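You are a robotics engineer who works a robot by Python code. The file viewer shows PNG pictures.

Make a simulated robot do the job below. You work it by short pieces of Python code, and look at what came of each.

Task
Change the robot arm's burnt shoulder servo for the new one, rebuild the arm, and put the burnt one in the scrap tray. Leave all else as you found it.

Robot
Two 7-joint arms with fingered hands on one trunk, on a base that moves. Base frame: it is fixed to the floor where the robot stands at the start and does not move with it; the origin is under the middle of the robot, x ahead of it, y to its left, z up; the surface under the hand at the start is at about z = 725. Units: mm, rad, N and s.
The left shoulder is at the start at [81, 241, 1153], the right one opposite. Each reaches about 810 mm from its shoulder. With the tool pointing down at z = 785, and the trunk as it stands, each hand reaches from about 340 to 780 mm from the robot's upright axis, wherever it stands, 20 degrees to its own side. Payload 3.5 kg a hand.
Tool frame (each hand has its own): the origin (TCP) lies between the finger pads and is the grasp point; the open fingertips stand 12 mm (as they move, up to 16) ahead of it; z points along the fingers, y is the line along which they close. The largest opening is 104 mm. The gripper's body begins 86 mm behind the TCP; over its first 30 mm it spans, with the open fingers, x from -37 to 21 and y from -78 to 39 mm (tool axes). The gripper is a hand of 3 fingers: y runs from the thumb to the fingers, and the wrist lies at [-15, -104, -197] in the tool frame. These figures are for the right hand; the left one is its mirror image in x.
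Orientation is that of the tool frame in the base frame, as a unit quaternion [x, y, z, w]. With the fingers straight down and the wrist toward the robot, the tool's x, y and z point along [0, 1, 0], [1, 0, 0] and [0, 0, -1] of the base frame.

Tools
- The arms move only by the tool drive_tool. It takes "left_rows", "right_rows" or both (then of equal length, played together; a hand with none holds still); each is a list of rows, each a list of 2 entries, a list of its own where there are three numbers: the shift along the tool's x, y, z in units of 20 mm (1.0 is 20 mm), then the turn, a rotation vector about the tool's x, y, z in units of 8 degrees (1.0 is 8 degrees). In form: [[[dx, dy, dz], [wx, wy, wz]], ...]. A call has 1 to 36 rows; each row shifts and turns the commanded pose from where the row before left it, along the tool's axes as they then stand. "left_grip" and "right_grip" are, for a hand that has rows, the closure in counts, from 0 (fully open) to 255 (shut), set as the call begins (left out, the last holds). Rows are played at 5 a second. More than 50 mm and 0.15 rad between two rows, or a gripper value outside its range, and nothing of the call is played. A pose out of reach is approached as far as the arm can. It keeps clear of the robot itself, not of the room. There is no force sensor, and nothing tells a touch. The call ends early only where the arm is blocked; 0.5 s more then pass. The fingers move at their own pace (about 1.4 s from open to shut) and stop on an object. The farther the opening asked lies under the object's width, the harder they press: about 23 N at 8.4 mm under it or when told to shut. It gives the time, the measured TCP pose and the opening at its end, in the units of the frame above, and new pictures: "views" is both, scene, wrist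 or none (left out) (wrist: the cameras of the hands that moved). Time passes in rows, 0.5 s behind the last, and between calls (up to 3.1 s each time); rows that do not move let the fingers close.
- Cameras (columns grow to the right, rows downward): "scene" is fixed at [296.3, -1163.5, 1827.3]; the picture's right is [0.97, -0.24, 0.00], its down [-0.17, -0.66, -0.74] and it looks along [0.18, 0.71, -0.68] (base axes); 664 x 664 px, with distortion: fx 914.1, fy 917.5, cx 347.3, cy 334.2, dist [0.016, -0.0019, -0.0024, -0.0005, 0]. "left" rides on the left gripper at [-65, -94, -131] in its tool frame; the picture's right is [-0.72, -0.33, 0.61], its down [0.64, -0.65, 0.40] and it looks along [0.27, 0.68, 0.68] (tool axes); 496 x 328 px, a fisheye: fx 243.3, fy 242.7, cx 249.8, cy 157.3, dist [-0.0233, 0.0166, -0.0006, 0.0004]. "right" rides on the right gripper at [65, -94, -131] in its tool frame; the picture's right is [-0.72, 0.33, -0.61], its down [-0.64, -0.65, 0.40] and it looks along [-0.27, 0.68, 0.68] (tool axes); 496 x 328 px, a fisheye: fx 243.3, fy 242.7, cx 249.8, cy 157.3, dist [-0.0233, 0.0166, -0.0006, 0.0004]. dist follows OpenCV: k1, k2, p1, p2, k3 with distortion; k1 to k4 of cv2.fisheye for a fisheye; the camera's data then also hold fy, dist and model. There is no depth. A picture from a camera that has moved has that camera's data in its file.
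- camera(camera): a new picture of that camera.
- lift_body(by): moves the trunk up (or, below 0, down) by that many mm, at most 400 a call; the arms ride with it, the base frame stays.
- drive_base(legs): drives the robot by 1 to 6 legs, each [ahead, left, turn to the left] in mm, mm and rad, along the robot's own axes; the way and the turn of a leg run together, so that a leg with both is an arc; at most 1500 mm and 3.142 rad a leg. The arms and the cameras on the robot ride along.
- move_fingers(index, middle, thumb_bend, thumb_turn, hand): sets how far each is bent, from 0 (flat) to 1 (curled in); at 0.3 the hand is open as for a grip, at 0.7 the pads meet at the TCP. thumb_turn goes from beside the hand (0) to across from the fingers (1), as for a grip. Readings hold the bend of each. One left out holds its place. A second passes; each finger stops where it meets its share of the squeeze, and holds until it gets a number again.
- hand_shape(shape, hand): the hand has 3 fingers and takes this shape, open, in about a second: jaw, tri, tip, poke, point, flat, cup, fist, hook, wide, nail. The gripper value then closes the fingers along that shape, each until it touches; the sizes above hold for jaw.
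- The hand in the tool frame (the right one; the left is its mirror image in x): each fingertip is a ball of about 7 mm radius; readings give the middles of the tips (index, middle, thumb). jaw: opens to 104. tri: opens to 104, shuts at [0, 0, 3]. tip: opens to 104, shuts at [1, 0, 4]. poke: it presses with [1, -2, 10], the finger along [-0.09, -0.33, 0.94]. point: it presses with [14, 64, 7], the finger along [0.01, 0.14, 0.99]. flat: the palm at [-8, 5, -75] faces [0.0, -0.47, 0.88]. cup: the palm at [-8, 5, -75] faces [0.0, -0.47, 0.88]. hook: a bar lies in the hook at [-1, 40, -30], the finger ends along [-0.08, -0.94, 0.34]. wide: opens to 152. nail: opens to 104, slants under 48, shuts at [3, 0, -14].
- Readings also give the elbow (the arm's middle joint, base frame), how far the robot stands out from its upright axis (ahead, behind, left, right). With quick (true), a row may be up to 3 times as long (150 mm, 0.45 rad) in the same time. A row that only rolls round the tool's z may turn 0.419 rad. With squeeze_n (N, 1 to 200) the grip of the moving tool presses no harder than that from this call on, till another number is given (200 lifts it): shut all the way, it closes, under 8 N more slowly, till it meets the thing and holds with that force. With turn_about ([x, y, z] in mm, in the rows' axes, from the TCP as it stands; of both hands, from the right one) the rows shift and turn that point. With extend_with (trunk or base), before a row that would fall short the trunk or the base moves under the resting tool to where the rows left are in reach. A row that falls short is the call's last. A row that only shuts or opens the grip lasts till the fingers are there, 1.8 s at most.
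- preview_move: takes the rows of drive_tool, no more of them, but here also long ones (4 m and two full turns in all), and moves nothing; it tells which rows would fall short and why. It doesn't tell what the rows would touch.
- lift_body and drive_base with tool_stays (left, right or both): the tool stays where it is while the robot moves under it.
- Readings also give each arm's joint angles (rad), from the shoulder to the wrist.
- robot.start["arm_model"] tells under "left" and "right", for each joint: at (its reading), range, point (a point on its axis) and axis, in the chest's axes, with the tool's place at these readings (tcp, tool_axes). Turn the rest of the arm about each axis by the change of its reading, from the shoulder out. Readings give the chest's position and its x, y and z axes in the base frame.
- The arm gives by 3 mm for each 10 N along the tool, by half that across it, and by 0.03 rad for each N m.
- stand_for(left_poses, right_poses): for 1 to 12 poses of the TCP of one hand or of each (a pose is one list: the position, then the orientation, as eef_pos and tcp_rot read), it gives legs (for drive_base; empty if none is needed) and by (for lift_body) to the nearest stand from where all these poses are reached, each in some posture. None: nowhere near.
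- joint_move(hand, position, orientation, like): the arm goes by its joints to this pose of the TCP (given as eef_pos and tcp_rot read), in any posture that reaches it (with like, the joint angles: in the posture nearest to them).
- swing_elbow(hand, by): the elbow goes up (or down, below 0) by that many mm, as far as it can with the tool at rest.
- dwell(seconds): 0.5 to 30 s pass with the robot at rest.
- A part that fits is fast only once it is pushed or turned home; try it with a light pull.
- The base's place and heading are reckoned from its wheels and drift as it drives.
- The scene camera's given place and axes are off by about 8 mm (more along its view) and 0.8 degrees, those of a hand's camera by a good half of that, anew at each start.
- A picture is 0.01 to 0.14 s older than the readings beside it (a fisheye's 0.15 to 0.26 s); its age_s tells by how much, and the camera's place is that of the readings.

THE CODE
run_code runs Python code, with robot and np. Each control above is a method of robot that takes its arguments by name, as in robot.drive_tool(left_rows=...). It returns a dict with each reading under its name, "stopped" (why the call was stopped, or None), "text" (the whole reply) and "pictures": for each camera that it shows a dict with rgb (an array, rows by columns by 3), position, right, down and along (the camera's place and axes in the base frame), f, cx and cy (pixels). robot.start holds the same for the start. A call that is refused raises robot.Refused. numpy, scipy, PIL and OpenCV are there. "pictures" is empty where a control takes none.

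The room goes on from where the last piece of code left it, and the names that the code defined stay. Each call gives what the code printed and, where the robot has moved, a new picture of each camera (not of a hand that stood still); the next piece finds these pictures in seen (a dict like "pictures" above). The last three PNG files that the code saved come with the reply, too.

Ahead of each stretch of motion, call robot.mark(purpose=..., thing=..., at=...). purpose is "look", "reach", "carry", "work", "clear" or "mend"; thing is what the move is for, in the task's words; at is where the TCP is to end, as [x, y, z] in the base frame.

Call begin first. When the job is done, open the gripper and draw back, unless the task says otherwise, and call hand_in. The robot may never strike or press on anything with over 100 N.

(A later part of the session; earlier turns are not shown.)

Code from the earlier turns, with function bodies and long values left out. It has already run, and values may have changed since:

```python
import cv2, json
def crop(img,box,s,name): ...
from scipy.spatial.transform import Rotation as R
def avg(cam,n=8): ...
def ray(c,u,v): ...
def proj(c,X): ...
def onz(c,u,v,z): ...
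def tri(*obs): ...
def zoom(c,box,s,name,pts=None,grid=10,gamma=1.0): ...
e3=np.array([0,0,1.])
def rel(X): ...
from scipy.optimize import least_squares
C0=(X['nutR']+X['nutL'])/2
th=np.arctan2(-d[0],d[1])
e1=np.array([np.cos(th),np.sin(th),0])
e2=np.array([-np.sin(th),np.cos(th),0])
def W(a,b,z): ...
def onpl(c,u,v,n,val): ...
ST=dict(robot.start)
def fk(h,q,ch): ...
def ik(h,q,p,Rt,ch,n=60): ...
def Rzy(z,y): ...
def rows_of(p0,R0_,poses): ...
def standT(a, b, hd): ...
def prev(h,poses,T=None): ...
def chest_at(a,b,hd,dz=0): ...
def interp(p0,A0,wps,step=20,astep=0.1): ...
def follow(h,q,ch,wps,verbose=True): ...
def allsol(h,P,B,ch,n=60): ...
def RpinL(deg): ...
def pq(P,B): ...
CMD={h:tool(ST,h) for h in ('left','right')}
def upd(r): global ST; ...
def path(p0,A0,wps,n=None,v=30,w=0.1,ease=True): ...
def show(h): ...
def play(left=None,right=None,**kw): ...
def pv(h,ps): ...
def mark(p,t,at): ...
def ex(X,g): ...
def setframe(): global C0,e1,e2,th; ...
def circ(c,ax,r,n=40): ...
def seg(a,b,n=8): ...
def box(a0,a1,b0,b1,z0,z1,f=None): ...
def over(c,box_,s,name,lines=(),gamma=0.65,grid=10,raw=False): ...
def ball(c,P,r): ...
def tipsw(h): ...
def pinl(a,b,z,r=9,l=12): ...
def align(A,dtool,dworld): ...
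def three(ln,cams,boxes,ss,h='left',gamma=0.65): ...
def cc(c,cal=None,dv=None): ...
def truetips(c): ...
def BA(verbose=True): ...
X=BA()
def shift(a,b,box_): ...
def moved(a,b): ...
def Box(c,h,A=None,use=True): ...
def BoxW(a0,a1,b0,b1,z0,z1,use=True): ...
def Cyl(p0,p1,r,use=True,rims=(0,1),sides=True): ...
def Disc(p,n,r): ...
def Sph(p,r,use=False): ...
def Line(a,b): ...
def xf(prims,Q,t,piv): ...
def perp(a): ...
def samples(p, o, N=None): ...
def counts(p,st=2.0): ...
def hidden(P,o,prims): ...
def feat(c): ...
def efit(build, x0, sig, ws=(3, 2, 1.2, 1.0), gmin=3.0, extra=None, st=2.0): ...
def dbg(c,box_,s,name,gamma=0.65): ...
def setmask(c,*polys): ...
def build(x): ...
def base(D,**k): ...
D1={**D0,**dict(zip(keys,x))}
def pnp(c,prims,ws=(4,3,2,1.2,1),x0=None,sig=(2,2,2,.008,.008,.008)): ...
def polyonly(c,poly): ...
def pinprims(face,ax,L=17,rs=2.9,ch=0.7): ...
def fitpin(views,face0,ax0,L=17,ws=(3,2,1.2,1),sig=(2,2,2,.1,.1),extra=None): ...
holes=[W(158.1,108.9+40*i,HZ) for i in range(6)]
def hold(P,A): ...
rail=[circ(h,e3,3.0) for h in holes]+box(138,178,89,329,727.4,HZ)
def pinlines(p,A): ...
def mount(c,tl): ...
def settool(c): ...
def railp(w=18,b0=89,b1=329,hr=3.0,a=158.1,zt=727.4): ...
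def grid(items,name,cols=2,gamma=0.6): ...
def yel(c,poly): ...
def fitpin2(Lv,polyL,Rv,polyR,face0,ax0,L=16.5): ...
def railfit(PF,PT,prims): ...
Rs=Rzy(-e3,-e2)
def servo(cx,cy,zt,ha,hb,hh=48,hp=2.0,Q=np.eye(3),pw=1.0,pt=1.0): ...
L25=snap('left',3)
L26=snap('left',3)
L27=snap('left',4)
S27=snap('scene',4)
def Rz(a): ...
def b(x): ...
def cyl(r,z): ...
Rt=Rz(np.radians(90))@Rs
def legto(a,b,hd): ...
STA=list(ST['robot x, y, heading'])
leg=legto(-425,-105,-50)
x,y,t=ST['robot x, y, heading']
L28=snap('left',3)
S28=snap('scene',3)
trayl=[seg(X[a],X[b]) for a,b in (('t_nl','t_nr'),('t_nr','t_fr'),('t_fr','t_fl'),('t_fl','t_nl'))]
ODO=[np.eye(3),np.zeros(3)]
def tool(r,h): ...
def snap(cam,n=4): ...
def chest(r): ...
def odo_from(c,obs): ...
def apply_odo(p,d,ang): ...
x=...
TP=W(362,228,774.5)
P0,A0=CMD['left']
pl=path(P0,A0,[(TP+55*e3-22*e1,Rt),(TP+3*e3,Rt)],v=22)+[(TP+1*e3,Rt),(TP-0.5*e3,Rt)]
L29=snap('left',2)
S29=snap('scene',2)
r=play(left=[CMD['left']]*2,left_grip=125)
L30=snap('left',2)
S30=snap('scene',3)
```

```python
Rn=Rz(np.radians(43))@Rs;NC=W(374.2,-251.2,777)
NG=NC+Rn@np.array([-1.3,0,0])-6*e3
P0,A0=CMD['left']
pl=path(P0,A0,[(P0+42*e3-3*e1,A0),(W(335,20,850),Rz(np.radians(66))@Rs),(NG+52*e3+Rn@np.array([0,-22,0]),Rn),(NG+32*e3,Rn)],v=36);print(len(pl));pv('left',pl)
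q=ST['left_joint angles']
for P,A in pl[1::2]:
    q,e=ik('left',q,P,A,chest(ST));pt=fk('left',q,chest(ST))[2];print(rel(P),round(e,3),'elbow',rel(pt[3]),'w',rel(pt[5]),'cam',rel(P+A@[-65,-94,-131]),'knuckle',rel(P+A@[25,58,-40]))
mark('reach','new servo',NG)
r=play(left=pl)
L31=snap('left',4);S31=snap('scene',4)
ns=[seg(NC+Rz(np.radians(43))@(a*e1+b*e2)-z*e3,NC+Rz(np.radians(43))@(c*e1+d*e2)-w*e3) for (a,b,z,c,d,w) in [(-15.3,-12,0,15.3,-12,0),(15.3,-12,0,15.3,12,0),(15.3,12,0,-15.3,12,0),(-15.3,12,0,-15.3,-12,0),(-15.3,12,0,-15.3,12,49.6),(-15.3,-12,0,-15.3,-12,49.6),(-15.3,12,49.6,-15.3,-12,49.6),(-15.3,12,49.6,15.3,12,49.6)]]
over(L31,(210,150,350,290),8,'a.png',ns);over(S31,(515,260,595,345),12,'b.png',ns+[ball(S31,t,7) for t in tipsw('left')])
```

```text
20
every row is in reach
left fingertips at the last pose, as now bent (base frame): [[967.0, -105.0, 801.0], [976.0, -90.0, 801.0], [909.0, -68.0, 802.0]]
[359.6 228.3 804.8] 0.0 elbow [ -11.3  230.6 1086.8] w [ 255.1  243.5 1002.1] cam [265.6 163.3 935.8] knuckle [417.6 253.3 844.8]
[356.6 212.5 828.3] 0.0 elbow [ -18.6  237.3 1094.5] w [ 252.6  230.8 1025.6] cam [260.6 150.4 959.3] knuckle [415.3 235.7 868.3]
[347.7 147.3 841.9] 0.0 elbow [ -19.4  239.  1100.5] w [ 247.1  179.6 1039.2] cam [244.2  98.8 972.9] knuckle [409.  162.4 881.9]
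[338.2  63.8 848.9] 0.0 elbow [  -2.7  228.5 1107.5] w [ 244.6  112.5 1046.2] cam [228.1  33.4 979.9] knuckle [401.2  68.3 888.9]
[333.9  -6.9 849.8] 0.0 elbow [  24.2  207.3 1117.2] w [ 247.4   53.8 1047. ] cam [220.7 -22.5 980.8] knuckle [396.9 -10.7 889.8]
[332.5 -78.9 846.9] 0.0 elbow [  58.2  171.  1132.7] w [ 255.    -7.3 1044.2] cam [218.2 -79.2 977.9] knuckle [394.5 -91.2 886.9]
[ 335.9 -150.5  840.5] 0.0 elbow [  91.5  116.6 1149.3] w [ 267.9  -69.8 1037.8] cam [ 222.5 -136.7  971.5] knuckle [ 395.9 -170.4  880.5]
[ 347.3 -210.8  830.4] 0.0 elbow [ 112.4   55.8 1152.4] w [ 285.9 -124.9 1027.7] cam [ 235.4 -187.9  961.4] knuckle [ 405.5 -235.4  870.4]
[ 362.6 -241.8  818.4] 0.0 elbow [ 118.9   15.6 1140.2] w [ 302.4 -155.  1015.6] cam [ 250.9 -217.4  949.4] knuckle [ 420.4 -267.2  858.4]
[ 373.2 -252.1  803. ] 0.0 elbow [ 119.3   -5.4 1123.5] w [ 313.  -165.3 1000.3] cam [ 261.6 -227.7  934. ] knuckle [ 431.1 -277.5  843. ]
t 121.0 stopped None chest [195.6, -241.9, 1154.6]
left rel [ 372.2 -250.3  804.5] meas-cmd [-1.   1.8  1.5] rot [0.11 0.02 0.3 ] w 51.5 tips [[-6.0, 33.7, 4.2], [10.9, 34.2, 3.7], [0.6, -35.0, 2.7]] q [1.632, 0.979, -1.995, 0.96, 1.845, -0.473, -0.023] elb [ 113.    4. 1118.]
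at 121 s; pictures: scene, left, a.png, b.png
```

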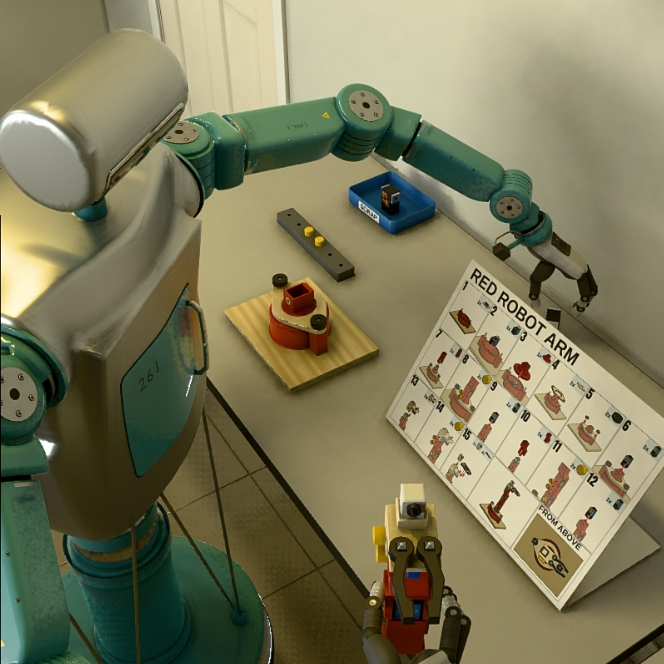

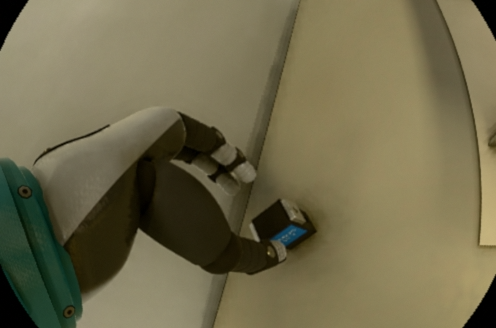

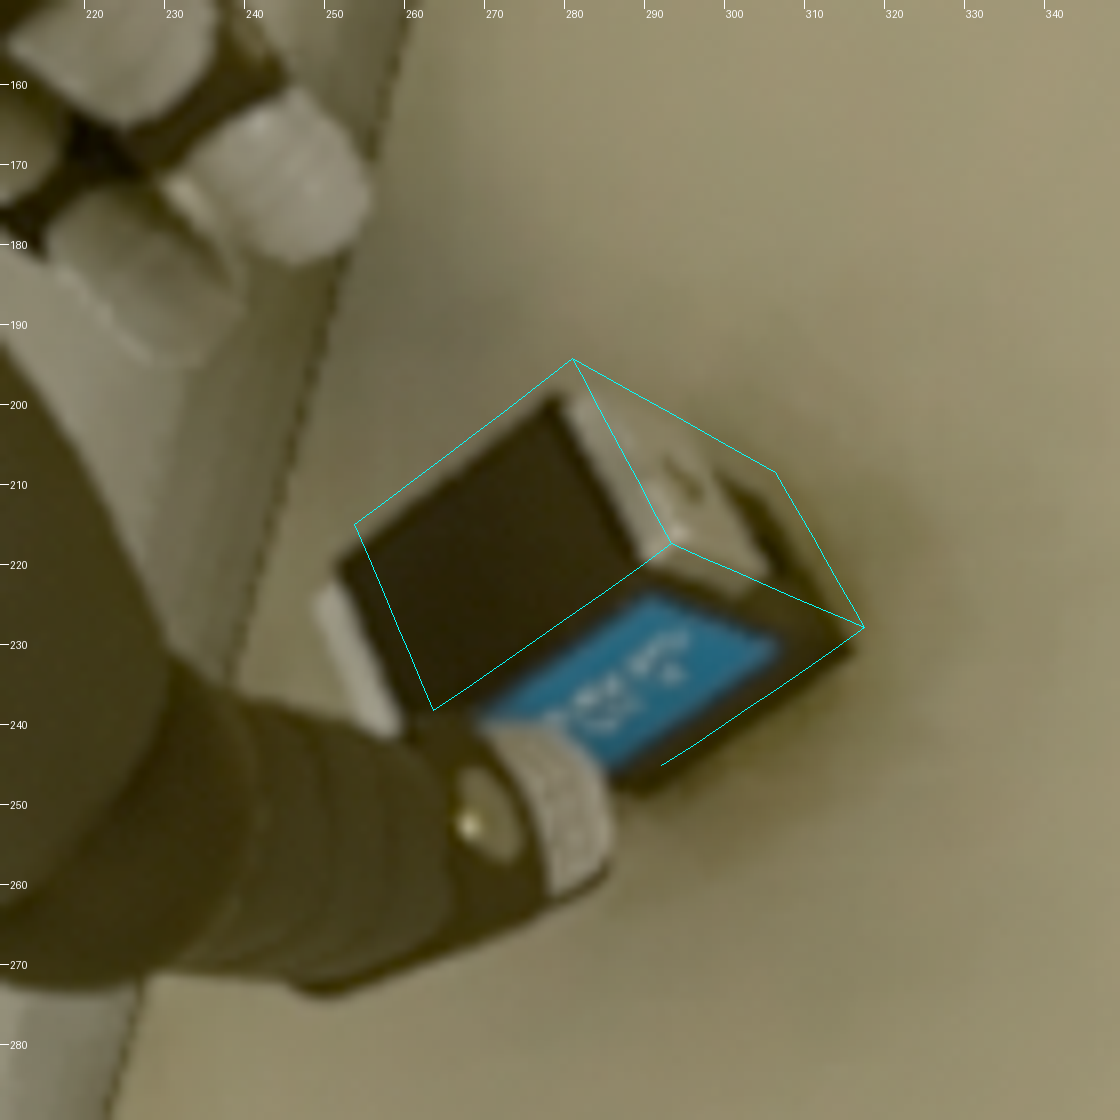

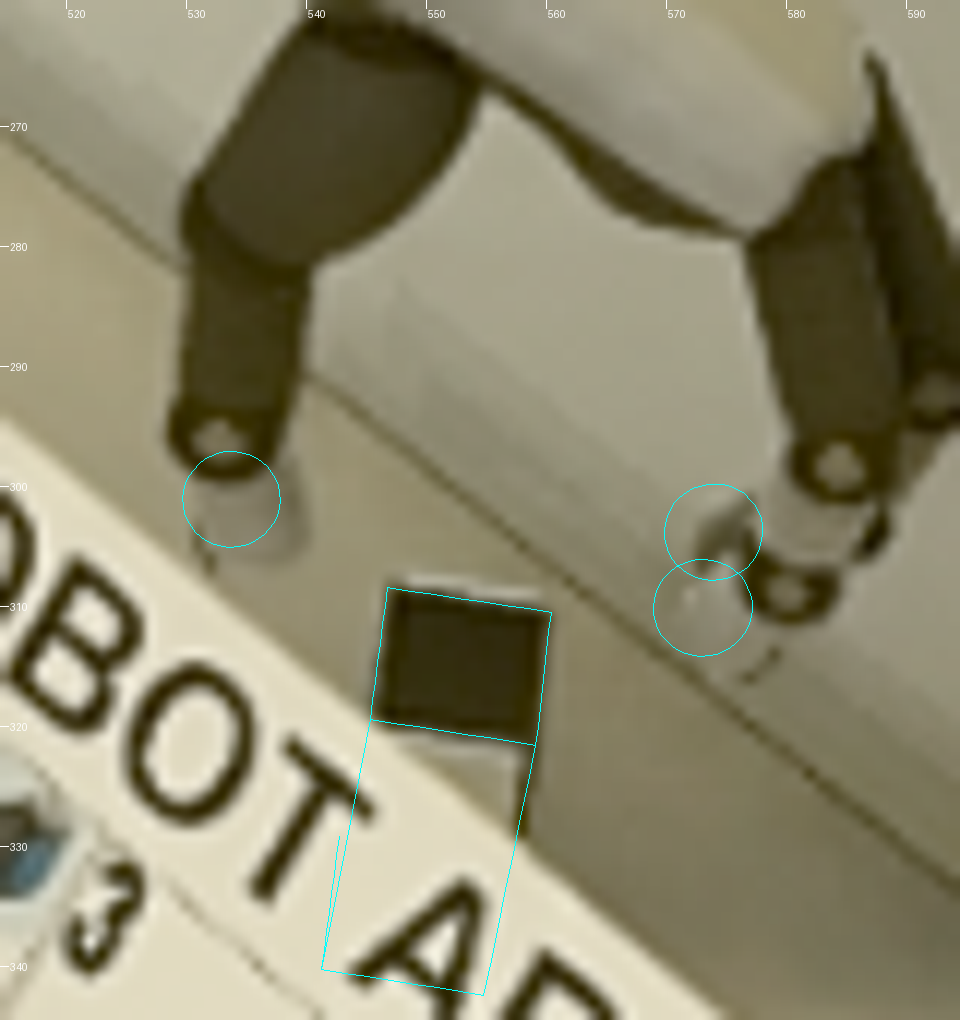

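```python
def servo2(c,A,ha=15.2,hb=12.0,hh=49.6):
    P=[Box(c-A[:,2]*hh/2,[ha,hb,hh/2],A)]
    for sg in (-1,1): P.append(Box(c+A@[sg*(ha+1.7),0,-12.3],[1.7,10.3,11.3],A))
    return P
E=np.c_[e1,e2,e3]
LMj2=[(0,150),(45,140),(130,108),(175,102),(225,128),(248,155),(258,175),(250,184),(241,194),(228,197),(205,190),(232,232),(250,237),(258,243),(266,238),(287,241),(289,262),(250,278),(205,277),(140,232),(115,285),(82,305),(80,328),(0,328)]
setmask(L31,LMj2);k=cc(L31)
def b(x): return [(L31,k,servo2(NC+x[:3],Rz(np.radians(43)+x[3])@E,*x[4:6]))]
x,sd=efit(b,np.r_[Rn@np.array([3,-1,0]),0,15.2,12],[3,3,0.8,.04,.3,.3],ws=(4,3,2,1.5,1,1),st=1.2);print(x,np.degrees(x[3]),sd)
p,A=L31['tool'];print('servo top in tool',A.T@(NC+x[:3]-p),'yaw rel',np.degrees(R.from_matrix(Rz(np.radians(43)+x[3])@Rs@A.T).as_rotvec()))
dbg(L31,(235,185,330,260),12,'a.png');XN=x
# reference: burnt servo as it was gripped
setmask(L27,[(0,150),(45,140),(130,108),(175,102),(235,140),(255,172),(256,181),(240,196),(226,206),(228,220),(255,218),(272,218),(280,232),(276,244),(240,260),(205,265),(140,232),(115,285),(82,305),(80,328),(0,328)])
LMh=L27['mask']
def inhand(c,x0=None,ws=(3,2,1.5,1,1)):
    k=cc(c,dv=np.zeros(6));p,A=c['tool'];A0=A@np.diag([1,-1,-1])
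    def pose(x): return p+A@x[:3],A@R.from_rotvec(x[3:]).as_matrix()@np.diag([1,-1,-1])
    def b(x):
        return [(c,k,servo2(*pose(x)))]
    x,sd=efit(b,[1,-2,-6,0,0,0] if x0 is None else x0,[2,2,2,.05,.05,.05],ws=ws,st=1.0);print('in hand',x[:3].round(2),np.degrees(x[3:]).round(1),sd.round(3));return x
L29['mask']=LMh
xb=inhand(L27);xb2=inhand(L29);dbg(L27,(215,170,320,255),11,'b.png')
```

```text
left n 216 mad 0.20; 
[-0.808  4.132  0.815  0.024 15.744 12.048] 1.363052090054752 [0.446 0.12  0.682 0.005 0.104 0.12 ]
servo top in tool [ 3.484 -1.749 26.999] yaw rel [-0.111 -0.163  1.077]
left n 232 mad 0.25; 
in hand [ 0.86 -1.81 -6.85] [ 3.2 -2.3 -1.2] [0.311 0.622 0.743 0.008 0.004 0.006]
left n 222 mad 0.26; 
in hand [ 0.47 -3.3  -7.55] [ 0.5 -0.  -0.8] [0.29  0.556 0.698 0.007 0.004 0.006]
at 121 s; pictures: a.png, b.png
```

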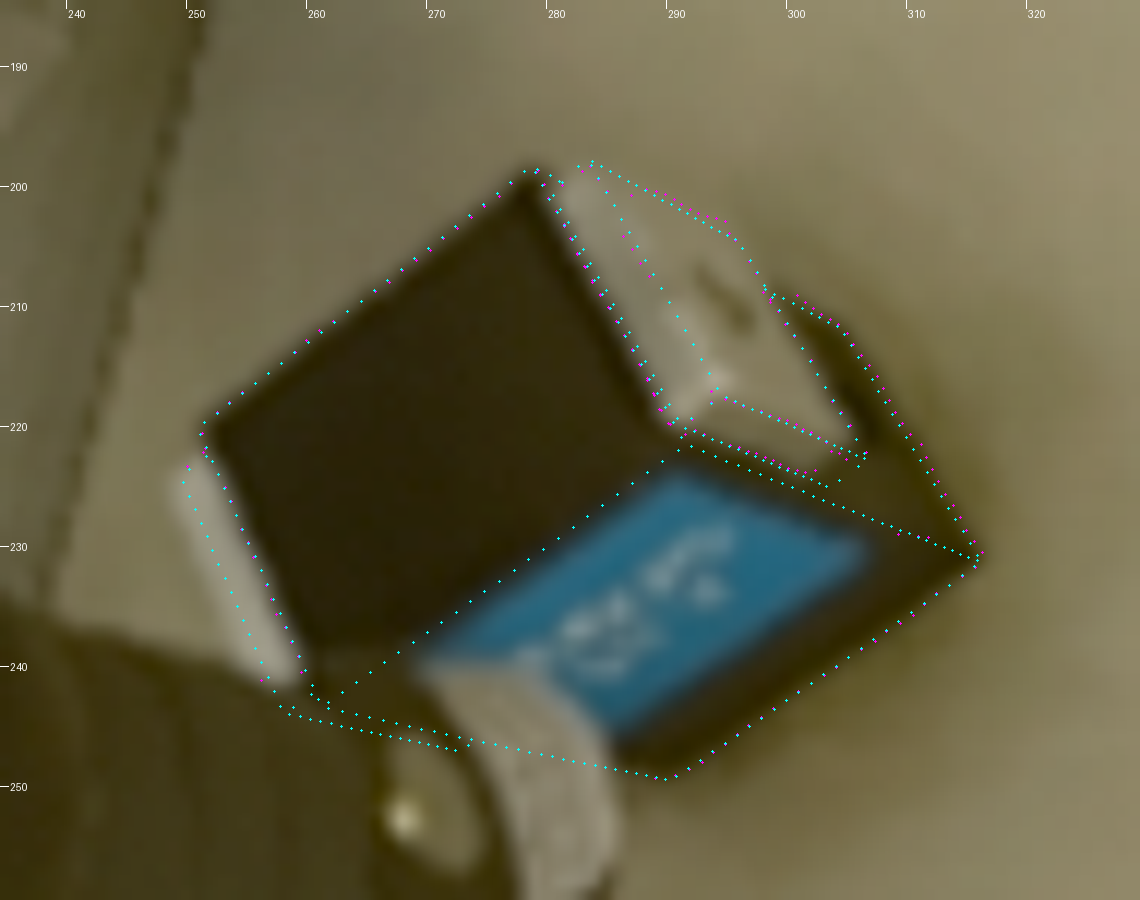

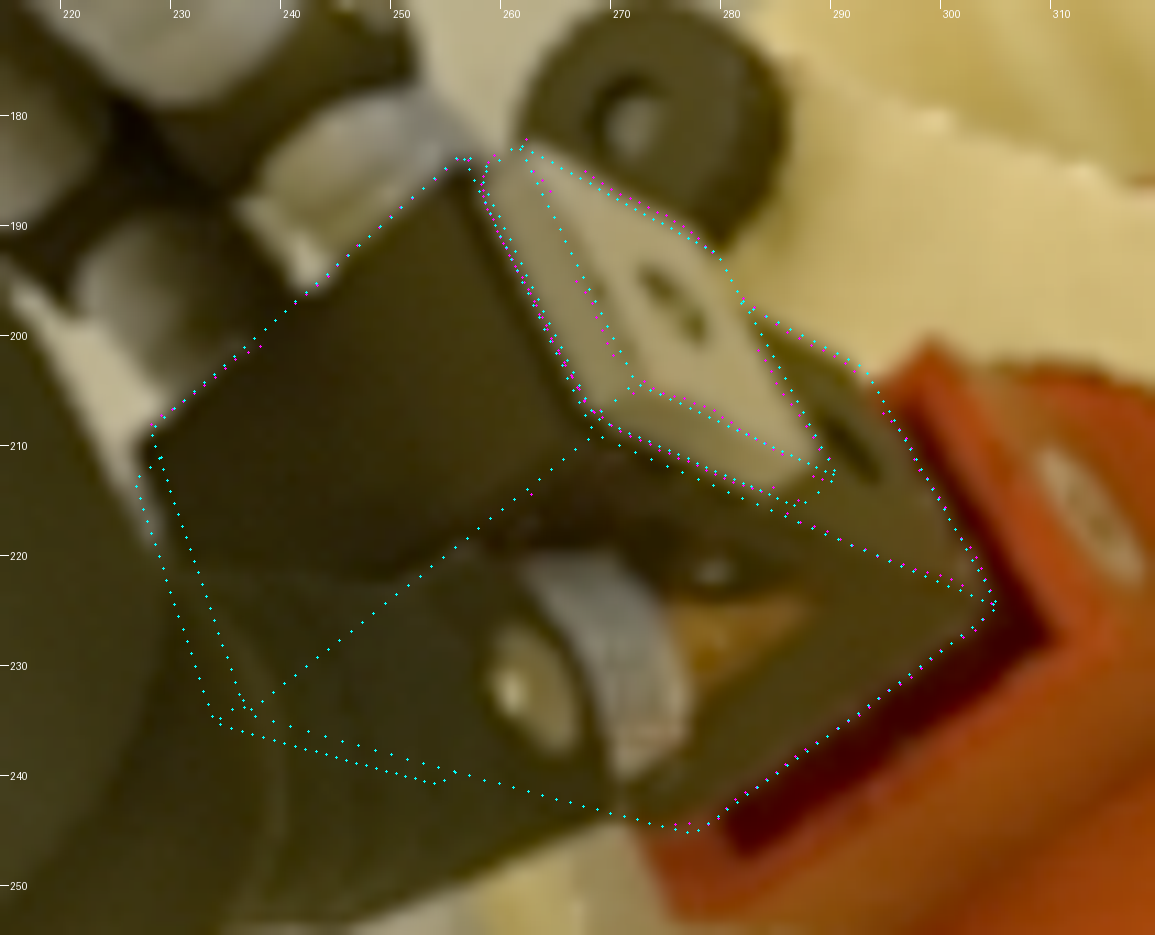

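```python
P0,A0=CMD['left'];Rn2=Rz(np.radians(1.0))@A0;NG2=P0+A0@np.array([2.5,0,33.3])
r=play(left=path(P0,A0,[(NG2,Rn2)],v=11),left_grip=150)
r=play(left=[(NG2,Rn2)]*3,left_grip=255,squeeze_n=14)
L32=snap('left',3);S32=snap('scene',2);L32['mask']=LMh;xn0=inhand(L32)
grid([(L32,(210,160,320,265),6),(S32,(520,270,595,345),8)],'a.png')
```

```text
t 122.2 stopped None chest [195.7, -241.9, 1154.6]
left rel [ 377.  -248.8  772. ] meas-cmd [1.9 1.6 2.3] rot [ 0.11  0.02 -0.29] w 42.4 tips [[-6.4, 29.3, 3.4], [10.5, 27.5, 4.4], [0.7, -28.6, 3.2]] q [1.506, 0.923, -1.915, 0.84, 1.923, -0.438, -0.131] elb [ 109.   -8. 1093.]
t 124.1 stopped None chest [195.6, -241.9, 1154.6]
left rel [ 377.1 -248.7  772.3] meas-cmd [2.1 1.7 2.6] rot [ 0.11  0.02 -0.29] w 17.5 tips [[-6.1, 14.2, 4.3], [12.7, 14.6, 4.1], [-0.6, -19.2, 3.5]] q [1.506, 0.923, -1.916, 0.84, 1.922, -0.438, -0.129] elb [ 109.   -8. 1093.]
left n 241 mad 0.20; 
in hand [-0.35 -2.3  -6.98] [ 1.2 -0.8 -1.7] [0.341 0.699 0.826 0.008 0.003 0.005]
at 124 s; pictures: scene, left, t.png, a.png
```

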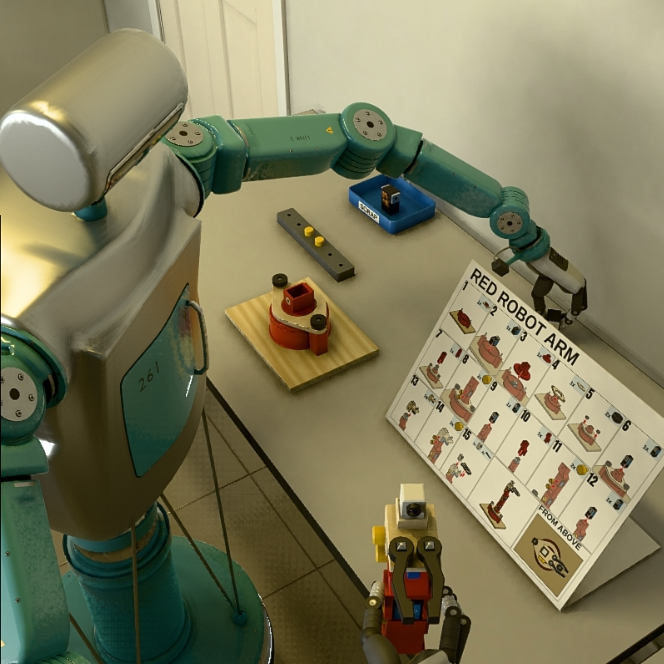

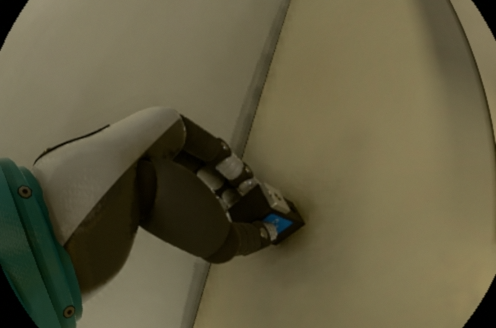

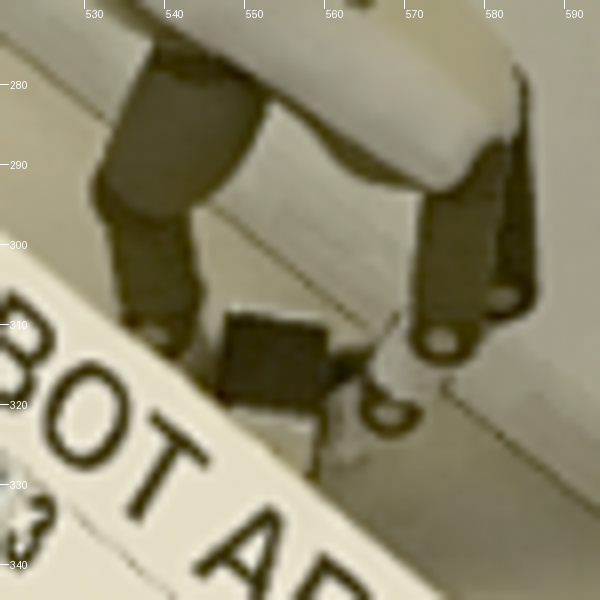

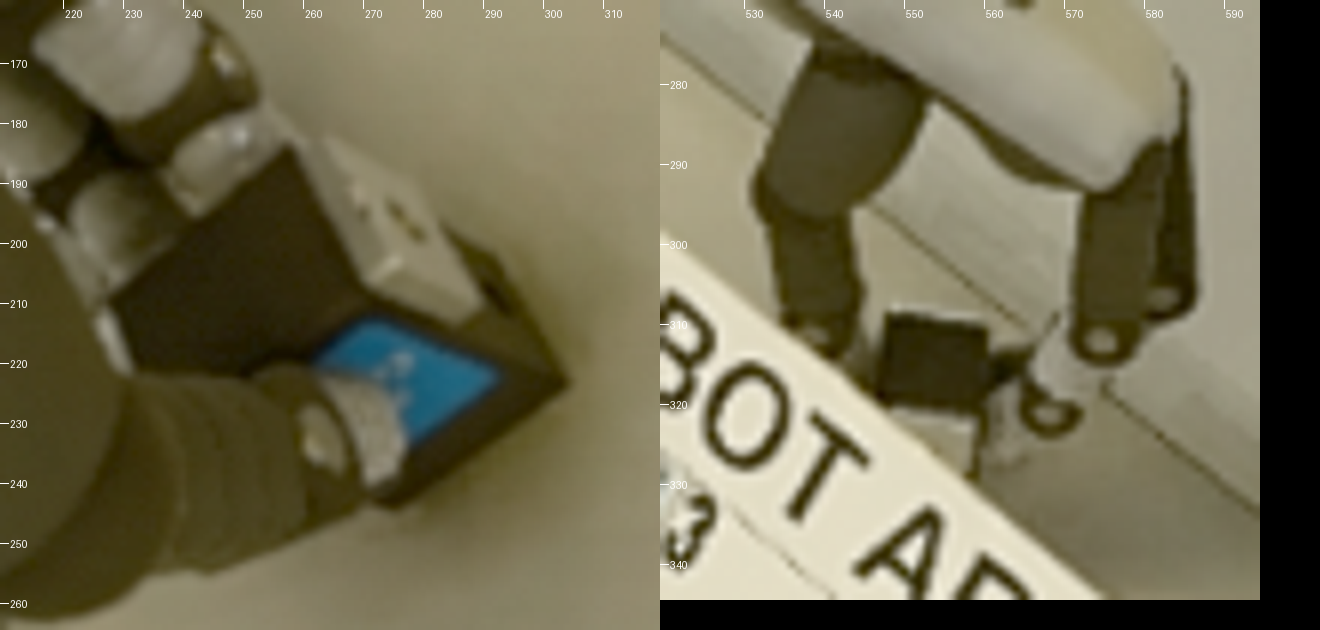

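```python
def robotpose():
    x,y,t=ST['robot x, y, heading'];p=ODO[0]@np.array([x,y,0])+ODO[1];return p,t+np.arctan2(ODO[0][1,0],ODO[0][0,0])
def legto(a,b,hd):
    p,t0=robotpose();d=R.from_euler('z',-t0).apply(W(a,b,0)-p)[:2];t=th+np.radians(hd)-t0
    V=np.array([[np.sin(t),-(1-np.cos(t))],[1-np.cos(t),np.sin(t)]])/t if abs(t)>1e-4 else np.eye(2)
    return [float(v) for v in np.linalg.solve(V,d)]+[float(t)]
P0,A0=CMD['left']
pl=path(P0,A0,[(P0+35*e3,A0),(W(315,-150,870),Rz(np.radians(42))@Rs),(W(120,0,905),Rz(np.radians(28))@Rs)],v=32);pv('left',pl)
print(min(np.linalg.norm(P+A@[-65,-94,-131]-W(166,-251,988)) for P,A in pl))
mark('carry','new servo',W(0,0,847))
r=play(left=pl)
leg=legto(-491,140,-18.7);print(leg)
r=upd(robot.drive_base(legs=[leg],tool_stays='left'));print(r['stopped'],r['t'])
p,t=robotpose();print(rel(p),np.degrees(t-th));show('left')
L33=snap('left',3);S33=snap('scene',3);R33=snap('right',2);CMD['left']=L33['tool'];CMD['right']=R33['tool'];show('right')
mdl=[circ(W(0,-66,811.2),e3,13.5),circ(W(0,66,811.2),e3,13.5)]+box(-19.8,19.8,-16,16,797.5,828)+box(-90,90,-120,120,739.3,739.3)
over(L33,(200,60,496,328),4.5,'a.png',mdl,grid=10,gamma=0.8)
```

```text
every row is in reach
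left fingertips at the last pose, as now bent (base frame): [[625.0, 55.0, 902.0], [637.0, 68.0, 902.0], [603.0, 81.0, 903.0]]
100.08072126784232
t 128.2 stopped None chest [195.3, -240.3, 1156.3]
left rel [120.6   1.2 906.5] meas-cmd [0.6 1.2 1.5] rot [ 0.    0.   -0.09] w 17.1 tips [[-6.1, 14.2, 4.3], [10.9, 15.3, 4.0], [-0.3, -19.1, 3.0]] q [1.943, 2.349, -1.826, 2.276, 1.592, -0.958, -0.335] elb [-134.  288. 1107.]
[-199.70194833975162, 165.13787632415736, 0.5387406963068144]
None 137.7
[-489.2  139.6    0. ] -19.315396567412215
left rel [122.2  -8.5 905.9] meas-cmd [ 2.2 -8.5  0.9] rot [ 0.11  0.12 -0.34] w 17.9 tips [[-6.1, 14.2, 4.3], [11.7, 13.4, 2.9], [-1.5, -19.5, 3.4]] q [1.819, 0.428, -1.862, 1.351, 1.557, -0.698, 0.229] elb [ -41.  346. 1166.]
right rel [ -62.9 -266.5 1011.1] meas-cmd [-0.1  1.6 -2.4] rot [ 0.05 -0.02 -0.06] w 38.4 tips [[5.7, 26.9, 3.2], [-11.0, 28.0, 3.8], [0.3, -31.0, 2.9]] q [0.728, 0.763, -0.293, 1.288, 2.316, -1.248, 0.173] elb [-429. -351.  979.]
at 138 s; pictures: scene, right, left, a.png
```

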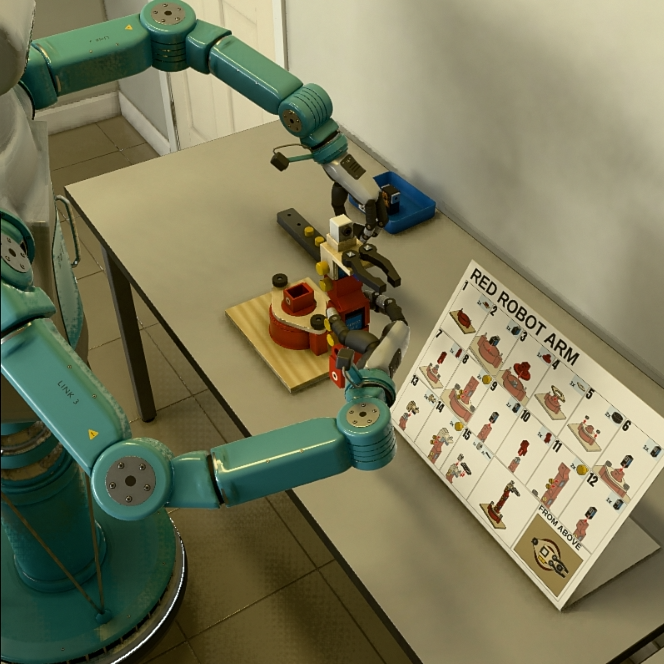

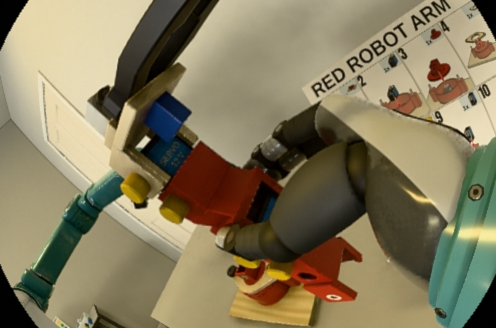

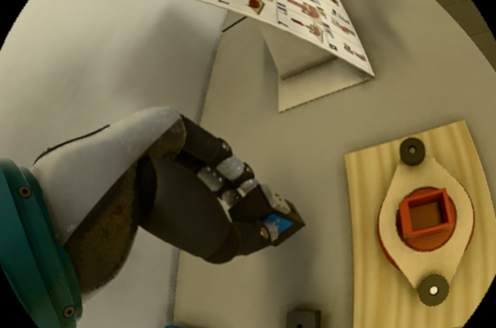

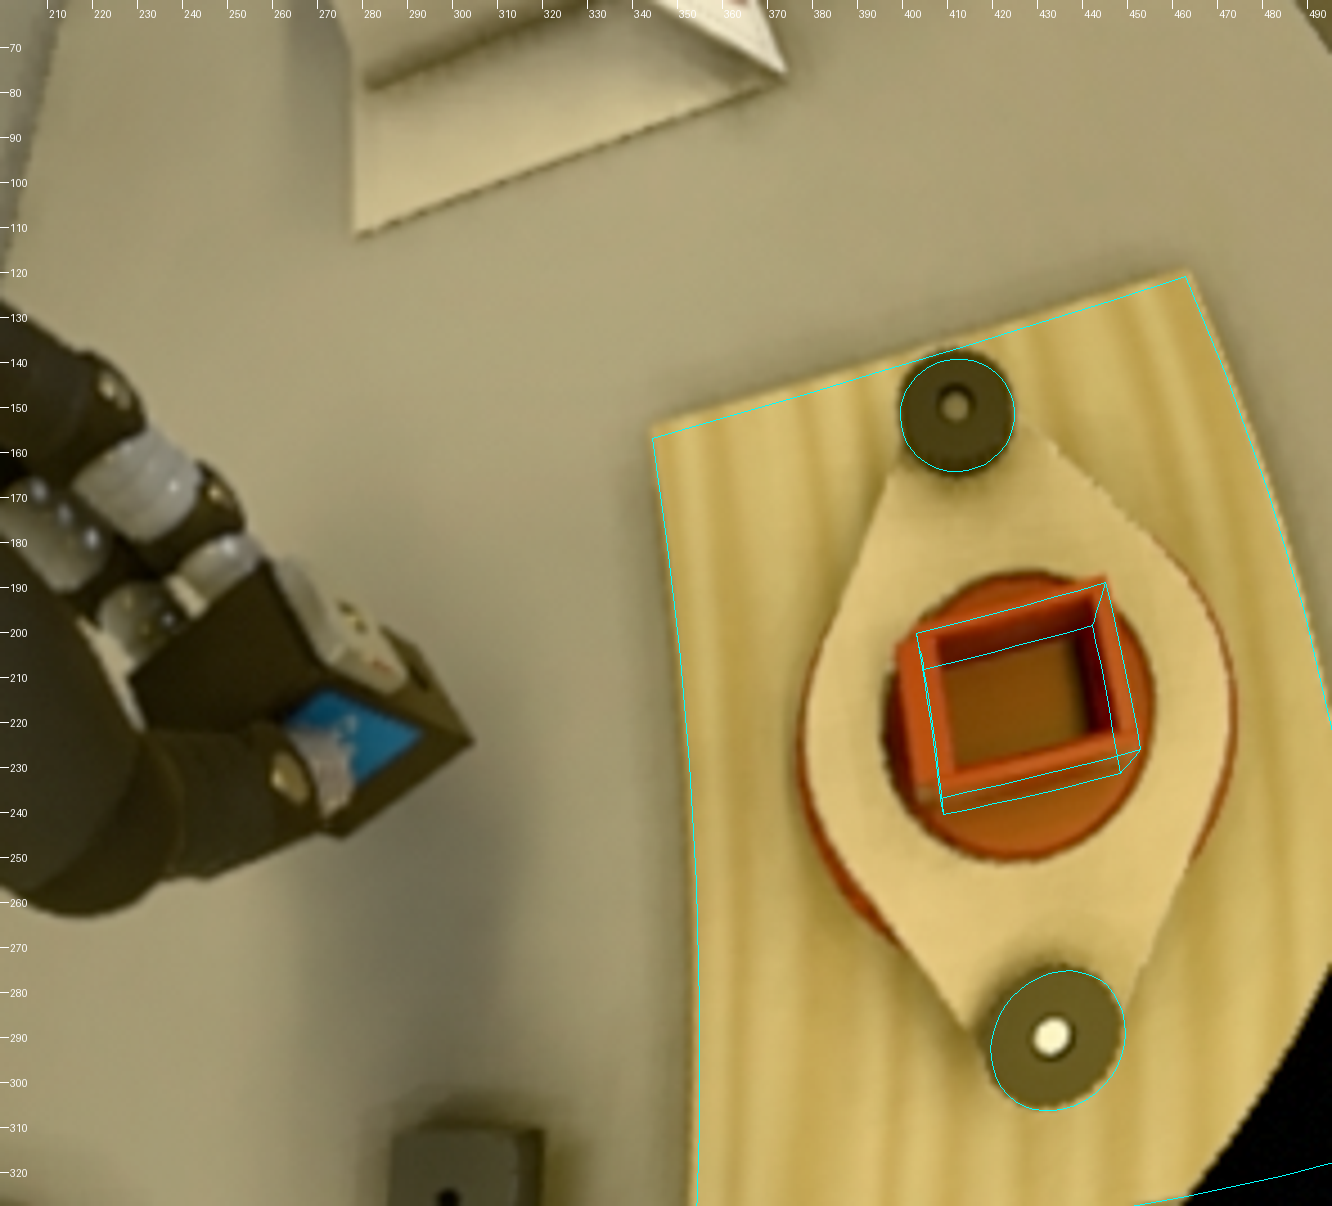

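```python
def rect(a0,a1,b0,b1,z): 
    c=[W(a0,b0,z),W(a1,b0,z),W(a1,b1,z),W(a0,b1,z)];return [Line(c[i],c[(i+1)%4]) for i in range(4)]
def base2(s1=23.6,pk=(-15.8,15.8,-12.5,12.5)):
    P=[p for p in base(D1,p1=False,p2=False,fork=False)][:-1]
    P+=[BoxW(-D1['sa'],s1,-D1['sb'],D1['sb'],D1['sz0'],D1['sz']),Disc(W(-D1['sa'],0,D1['p1z']),-e1,7)]
    return P+(rect(*pk,D1['sz']+0.01) if pk is not None else [])
L33['mask']=LMh.copy();L33['mask'][170:255,220:312]=True
pnp(L33,base2(pk=None),sig=(3,3,2,.006,.006,.012))
S28m=dict(S28)
def b(x):
    pr=base2(x[6],x[7:11]);return [(L33,cc(L33,dv=x[:6]),pr),(S28m,cc(S28m),xf(pr,Rz(x[13]),x[11]*e1+x[12]*e2,C0))]
x,sd=efit(b,np.r_[L33['dv'],23.6,-15.8,15.8,-12.5,12.5,-0.4,0.5,0],[1,1,1,.004,.004,.004,2,1,1,1,1,1,1,.01],ws=(2.5,2,1.5,1,1),st=1.5);print(x,sd)
L33['dv']=x[:6];S1E=x[6];PK=x[7:11]
dbg(L33,(370,130,490,315),7,'a.png');dbg(S28m,(265,265,335,335),14,'b.png')
L33h=dict(L33);L33h['mask']=LMh;xn=inhand(L33h);dbg(L33h,(215,170,320,255),11,'c.png')
```

```text
left n 328 mad 0.20; 
dv [-1.256  1.304 -2.343  0.007 -0.001  0.01 ] sd [0.184 0.229 0.309 0.002 0.002 0.001] true [120.   -7.2 903.7]
left n 470 mad 0.20; scene n 641 mad 0.20; 
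[ -1.259   1.313  -2.327   0.007  -0.001   0.01   23.652 -16.455  15.721 -12.823  13.633  -0.189   0.261  -0.007] [0.173 0.202 0.274 0.001 0.001 0.001 0.123 0.157 0.152 0.144 0.15  0.092 0.116 0.002]
left n 220 mad 0.12; 
in hand [-0.61 -2.7  -6.61] [ 1.4  0.4 -2.6] [0.341 0.7   0.824 0.009 0.003 0.005]
at 138 s; pictures: a.png, b.png, c.png
```

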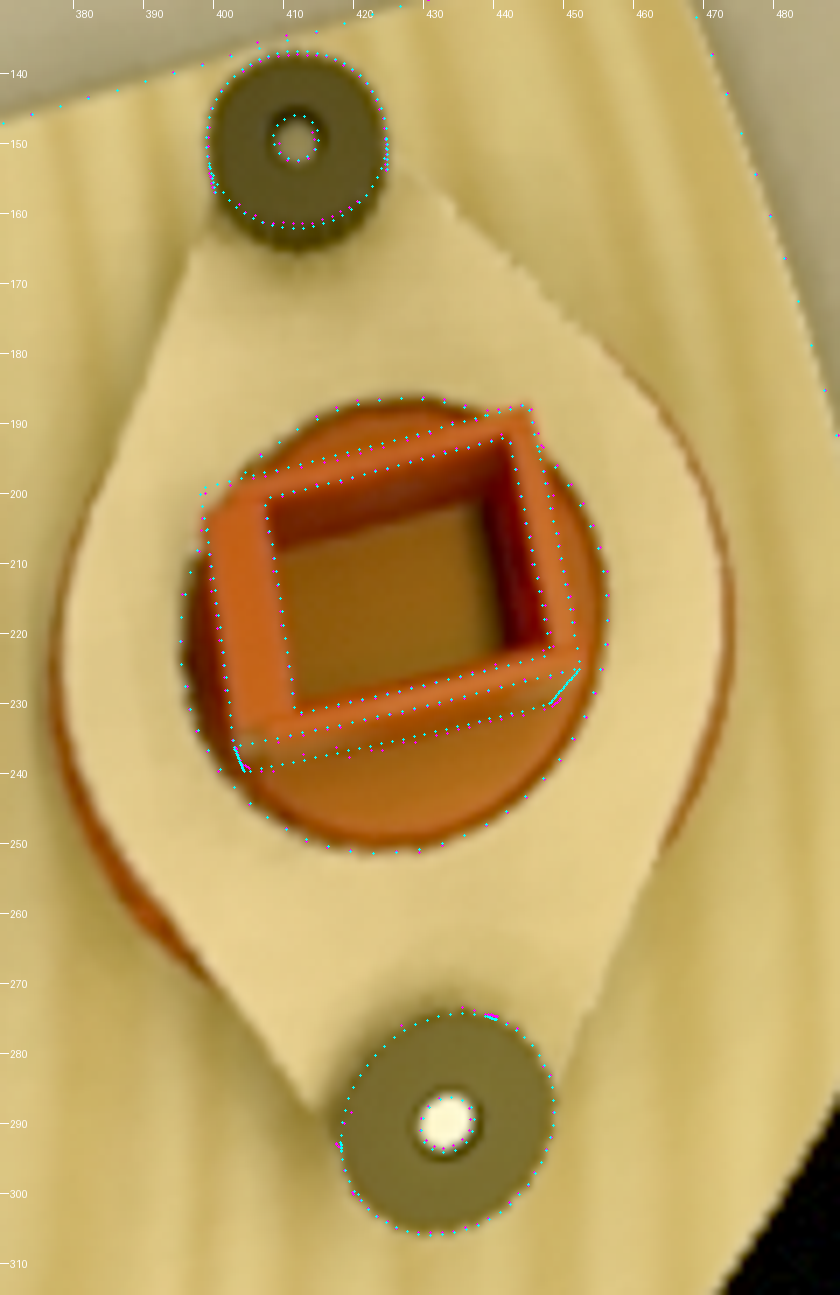

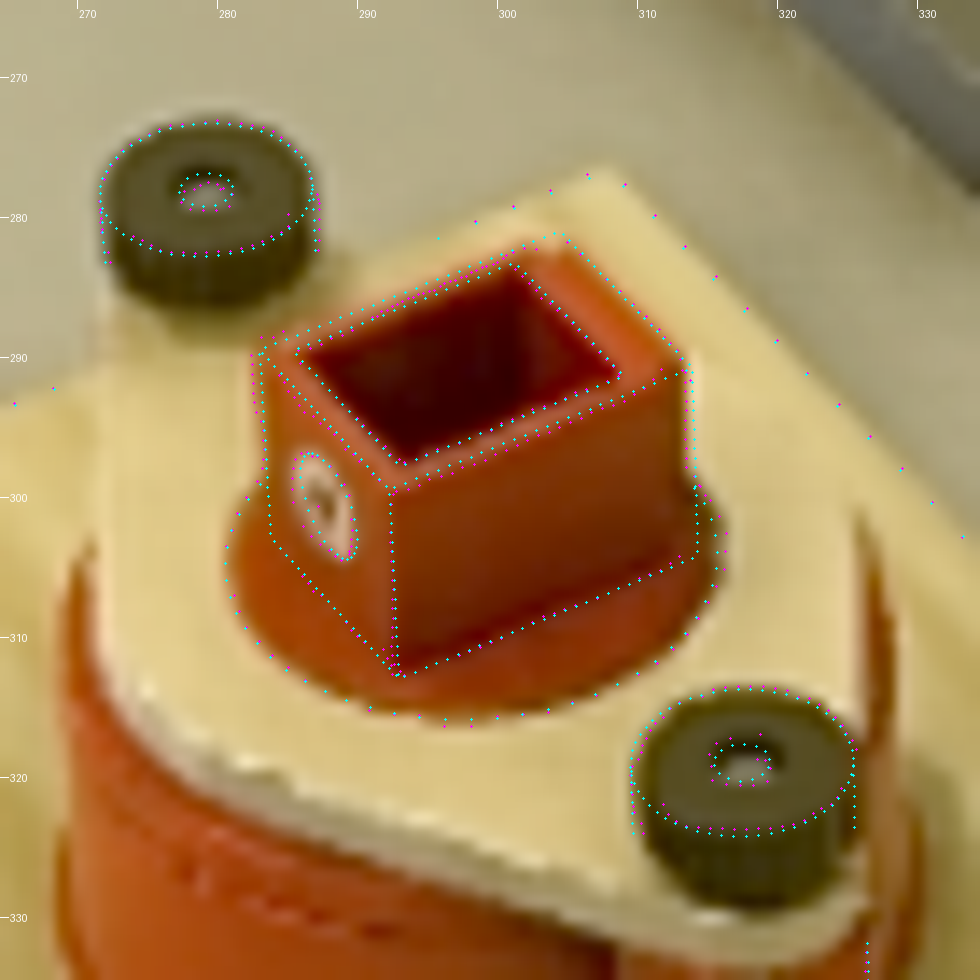

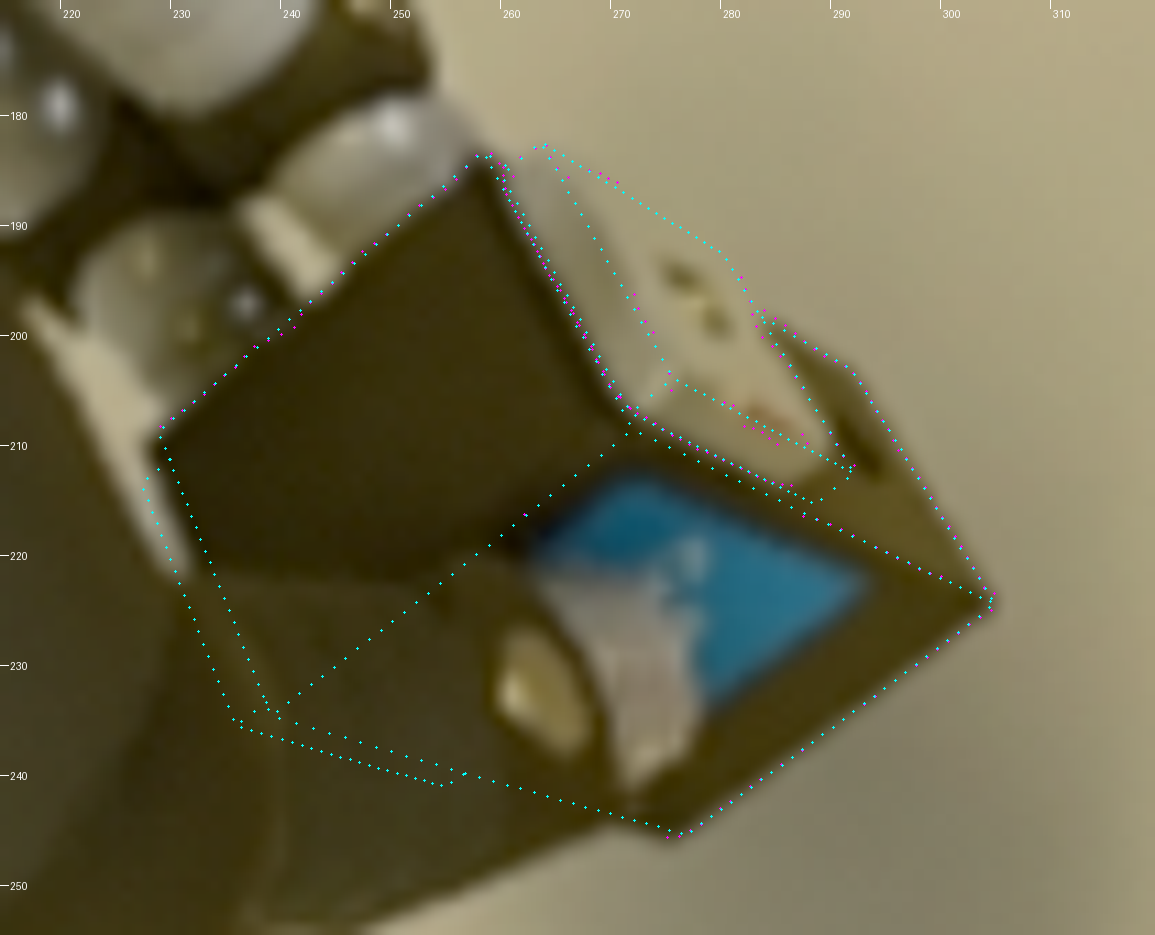

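```python
apply_odo(L33['tool'][0],L33['dv'][:2],L33['dv'][5]*0.7)
B2=base2(S1E,PK);B2n=base2(S1E,None)
def servo_world(c,x):
    p,A=cc(c)['true'];As=A@R.from_rotvec(x[3:]).as_matrix()@np.diag([1,-1,-1]);top=p+A@x[:3];bot=top-As[:,2]*49.6
    print('top',rel(top),'bottom',rel(bot),'rot',np.degrees(E.T@R.from_matrix(As@E.T).as_rotvec()).round(1),'tcp',rel(p));return top,bot,As
def maskall(c):
    m=LMh.astype(np.uint8);cv2.fillPoly(m,[np.int32([(225,208),(257,180),(266,180),(282,191),(294,200),(307,224),(277,248),(235,238)])],1);c['mask']=m>0
for c in (L25,L26,L27):
    maskall(c);pnp(c,B2n);h=dict(c);h['mask']=LMh.copy()
    if c is not L27: h['mask'][:,283 if c is L25 else 290:]=True;h['mask'][228:,:]=True
    xx=inhand(h,x0=[0.6,-2.5,-7,0,0,-0.015]);servo_world(c,xx)
```

```text
left n 236 mad 0.20; 
dv [ 2.318 -1.726 -2.632  0.003 -0.002  0.004] sd [0.17  0.112 0.236 0.002 0.002 0.002] true [ -0.5  -4.  844.8]
left n 148 mad 0.22; 
in hand [ -0.7  -5.1 -10. ] [-0.1  0.  -1. ] [0.345 0.607 0.797 0.019 0.006 0.007]
top [ -1.3   1.1 854.8] bottom [ -1.    1.1 805.2] rot [ 0.  -0.3  1.1] tcp [ -0.5  -4.  844.8]
left n 263 mad 0.19; 
dv [ 2.079 -2.327 -3.71  -0.    -0.001  0.003] sd [0.178 0.126 0.233 0.002 0.002 0.001] true [ -0.7  -4.  858. ]
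left n 156 mad 0.23; 
in hand [ 0.04 -3.9  -9.02] [ 0.7  0.2 -2.5] [0.315 0.549 0.719 0.016 0.006 0.006]
top [ -0.7  -0.1 867. ] bottom [ -0.4   0.6 817.4] rot [ 0.8 -0.4  2.4] tcp [ -0.7  -4.  858. ]
left n 268 mad 0.19; 
dv [ 1.621 -2.012 -3.027  0.002 -0.002  0.002] sd [0.232 0.173 0.254 0.002 0.002 0.002] true [ -0.8  -3.9 881.1]
left n 229 mad 0.25; 
in hand [ 0.59 -2.36 -7.47] [ 2.8 -2.2 -1.4] [0.326 0.655 0.774 0.008 0.004 0.006]
top [ -0.2  -1.5 888.6] bottom [ -1.9   1.  839.1] rot [2.9 1.9 1.3] tcp [ -0.8  -3.9 881.1]
at 138 s; pictures: none, as the robot has not moved
```

```python
Rs2=Rz(np.radians(-1.0))@Rs
T1=W(-1.2,-0.8,880)
pl=path(*CMD['left'],[(T1+8*e3+18*e1,Rz(np.radians(2))@Rs),(T1,Rs2)],v=20);pv('left',pl)
r=play(left=pl)
def servocheck(ref=L27):
    c=snap('left',4);s_=snap('scene',6);maskall(c);pnp(c,B2n);h=dict(c);h['mask']=LMh.copy();xx=inhand(h,x0=[0,-2.5,-7,0.02,0,-0.03]);top,bot,As=servo_world(c,xx);print('cmd',rel(CMD['left'][0]))
    return c,s_,xx
L34,S34,x34=servocheck()
grid([(L27,(255,180,335,265),8),(L34,(255,180,335,265),8),(S27,(275,262,325,312),12),(S34,(275,262,325,312),12)],'a.png')
```

```text
every row is in reach
left fingertips at the last pose, as now bent (base frame): [[504.0, 11.0, 877.0], [520.0, 17.0, 878.0], [498.0, 45.0, 878.0]]
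t 140.0 stopped None chest [58.9, -2.7, 1156.5]
left rel [ -1.2   0.7 880.8] meas-cmd [-0.   1.5  0.8] rot [ 0.09 -0.13  0.2 ] w 18.4 tips [[-6.1, 14.2, 4.3], [12.0, 15.4, 3.6], [-0.2, -18.6, 3.7]] q [1.738, 0.534, -1.815, 1.688, 1.625, -0.686, -0.143] elb [ -41.  375. 1144.]
left n 274 mad 0.21; 
dv [ 1.662 -1.855 -0.131  0.002 -0.004  0.002] sd [0.222 0.162 0.251 0.002 0.002 0.002] true [  0.1  -2.  878.5]
left n 231 mad 0.21; 
in hand [-0.45 -2.67 -7.45] [ 2.7  0.  -1.2] [0.303 0.617 0.742 0.008 0.004 0.006]
top [ -0.4   0.6 885.9] bottom [ -0.2   3.2 836.4] rot [ 3.  -0.3  0.6] tcp [  0.1  -2.  878.5]
cmd [ -1.2  -0.8 880. ]
at 140 s; pictures: scene, left, t.png, a.png
```

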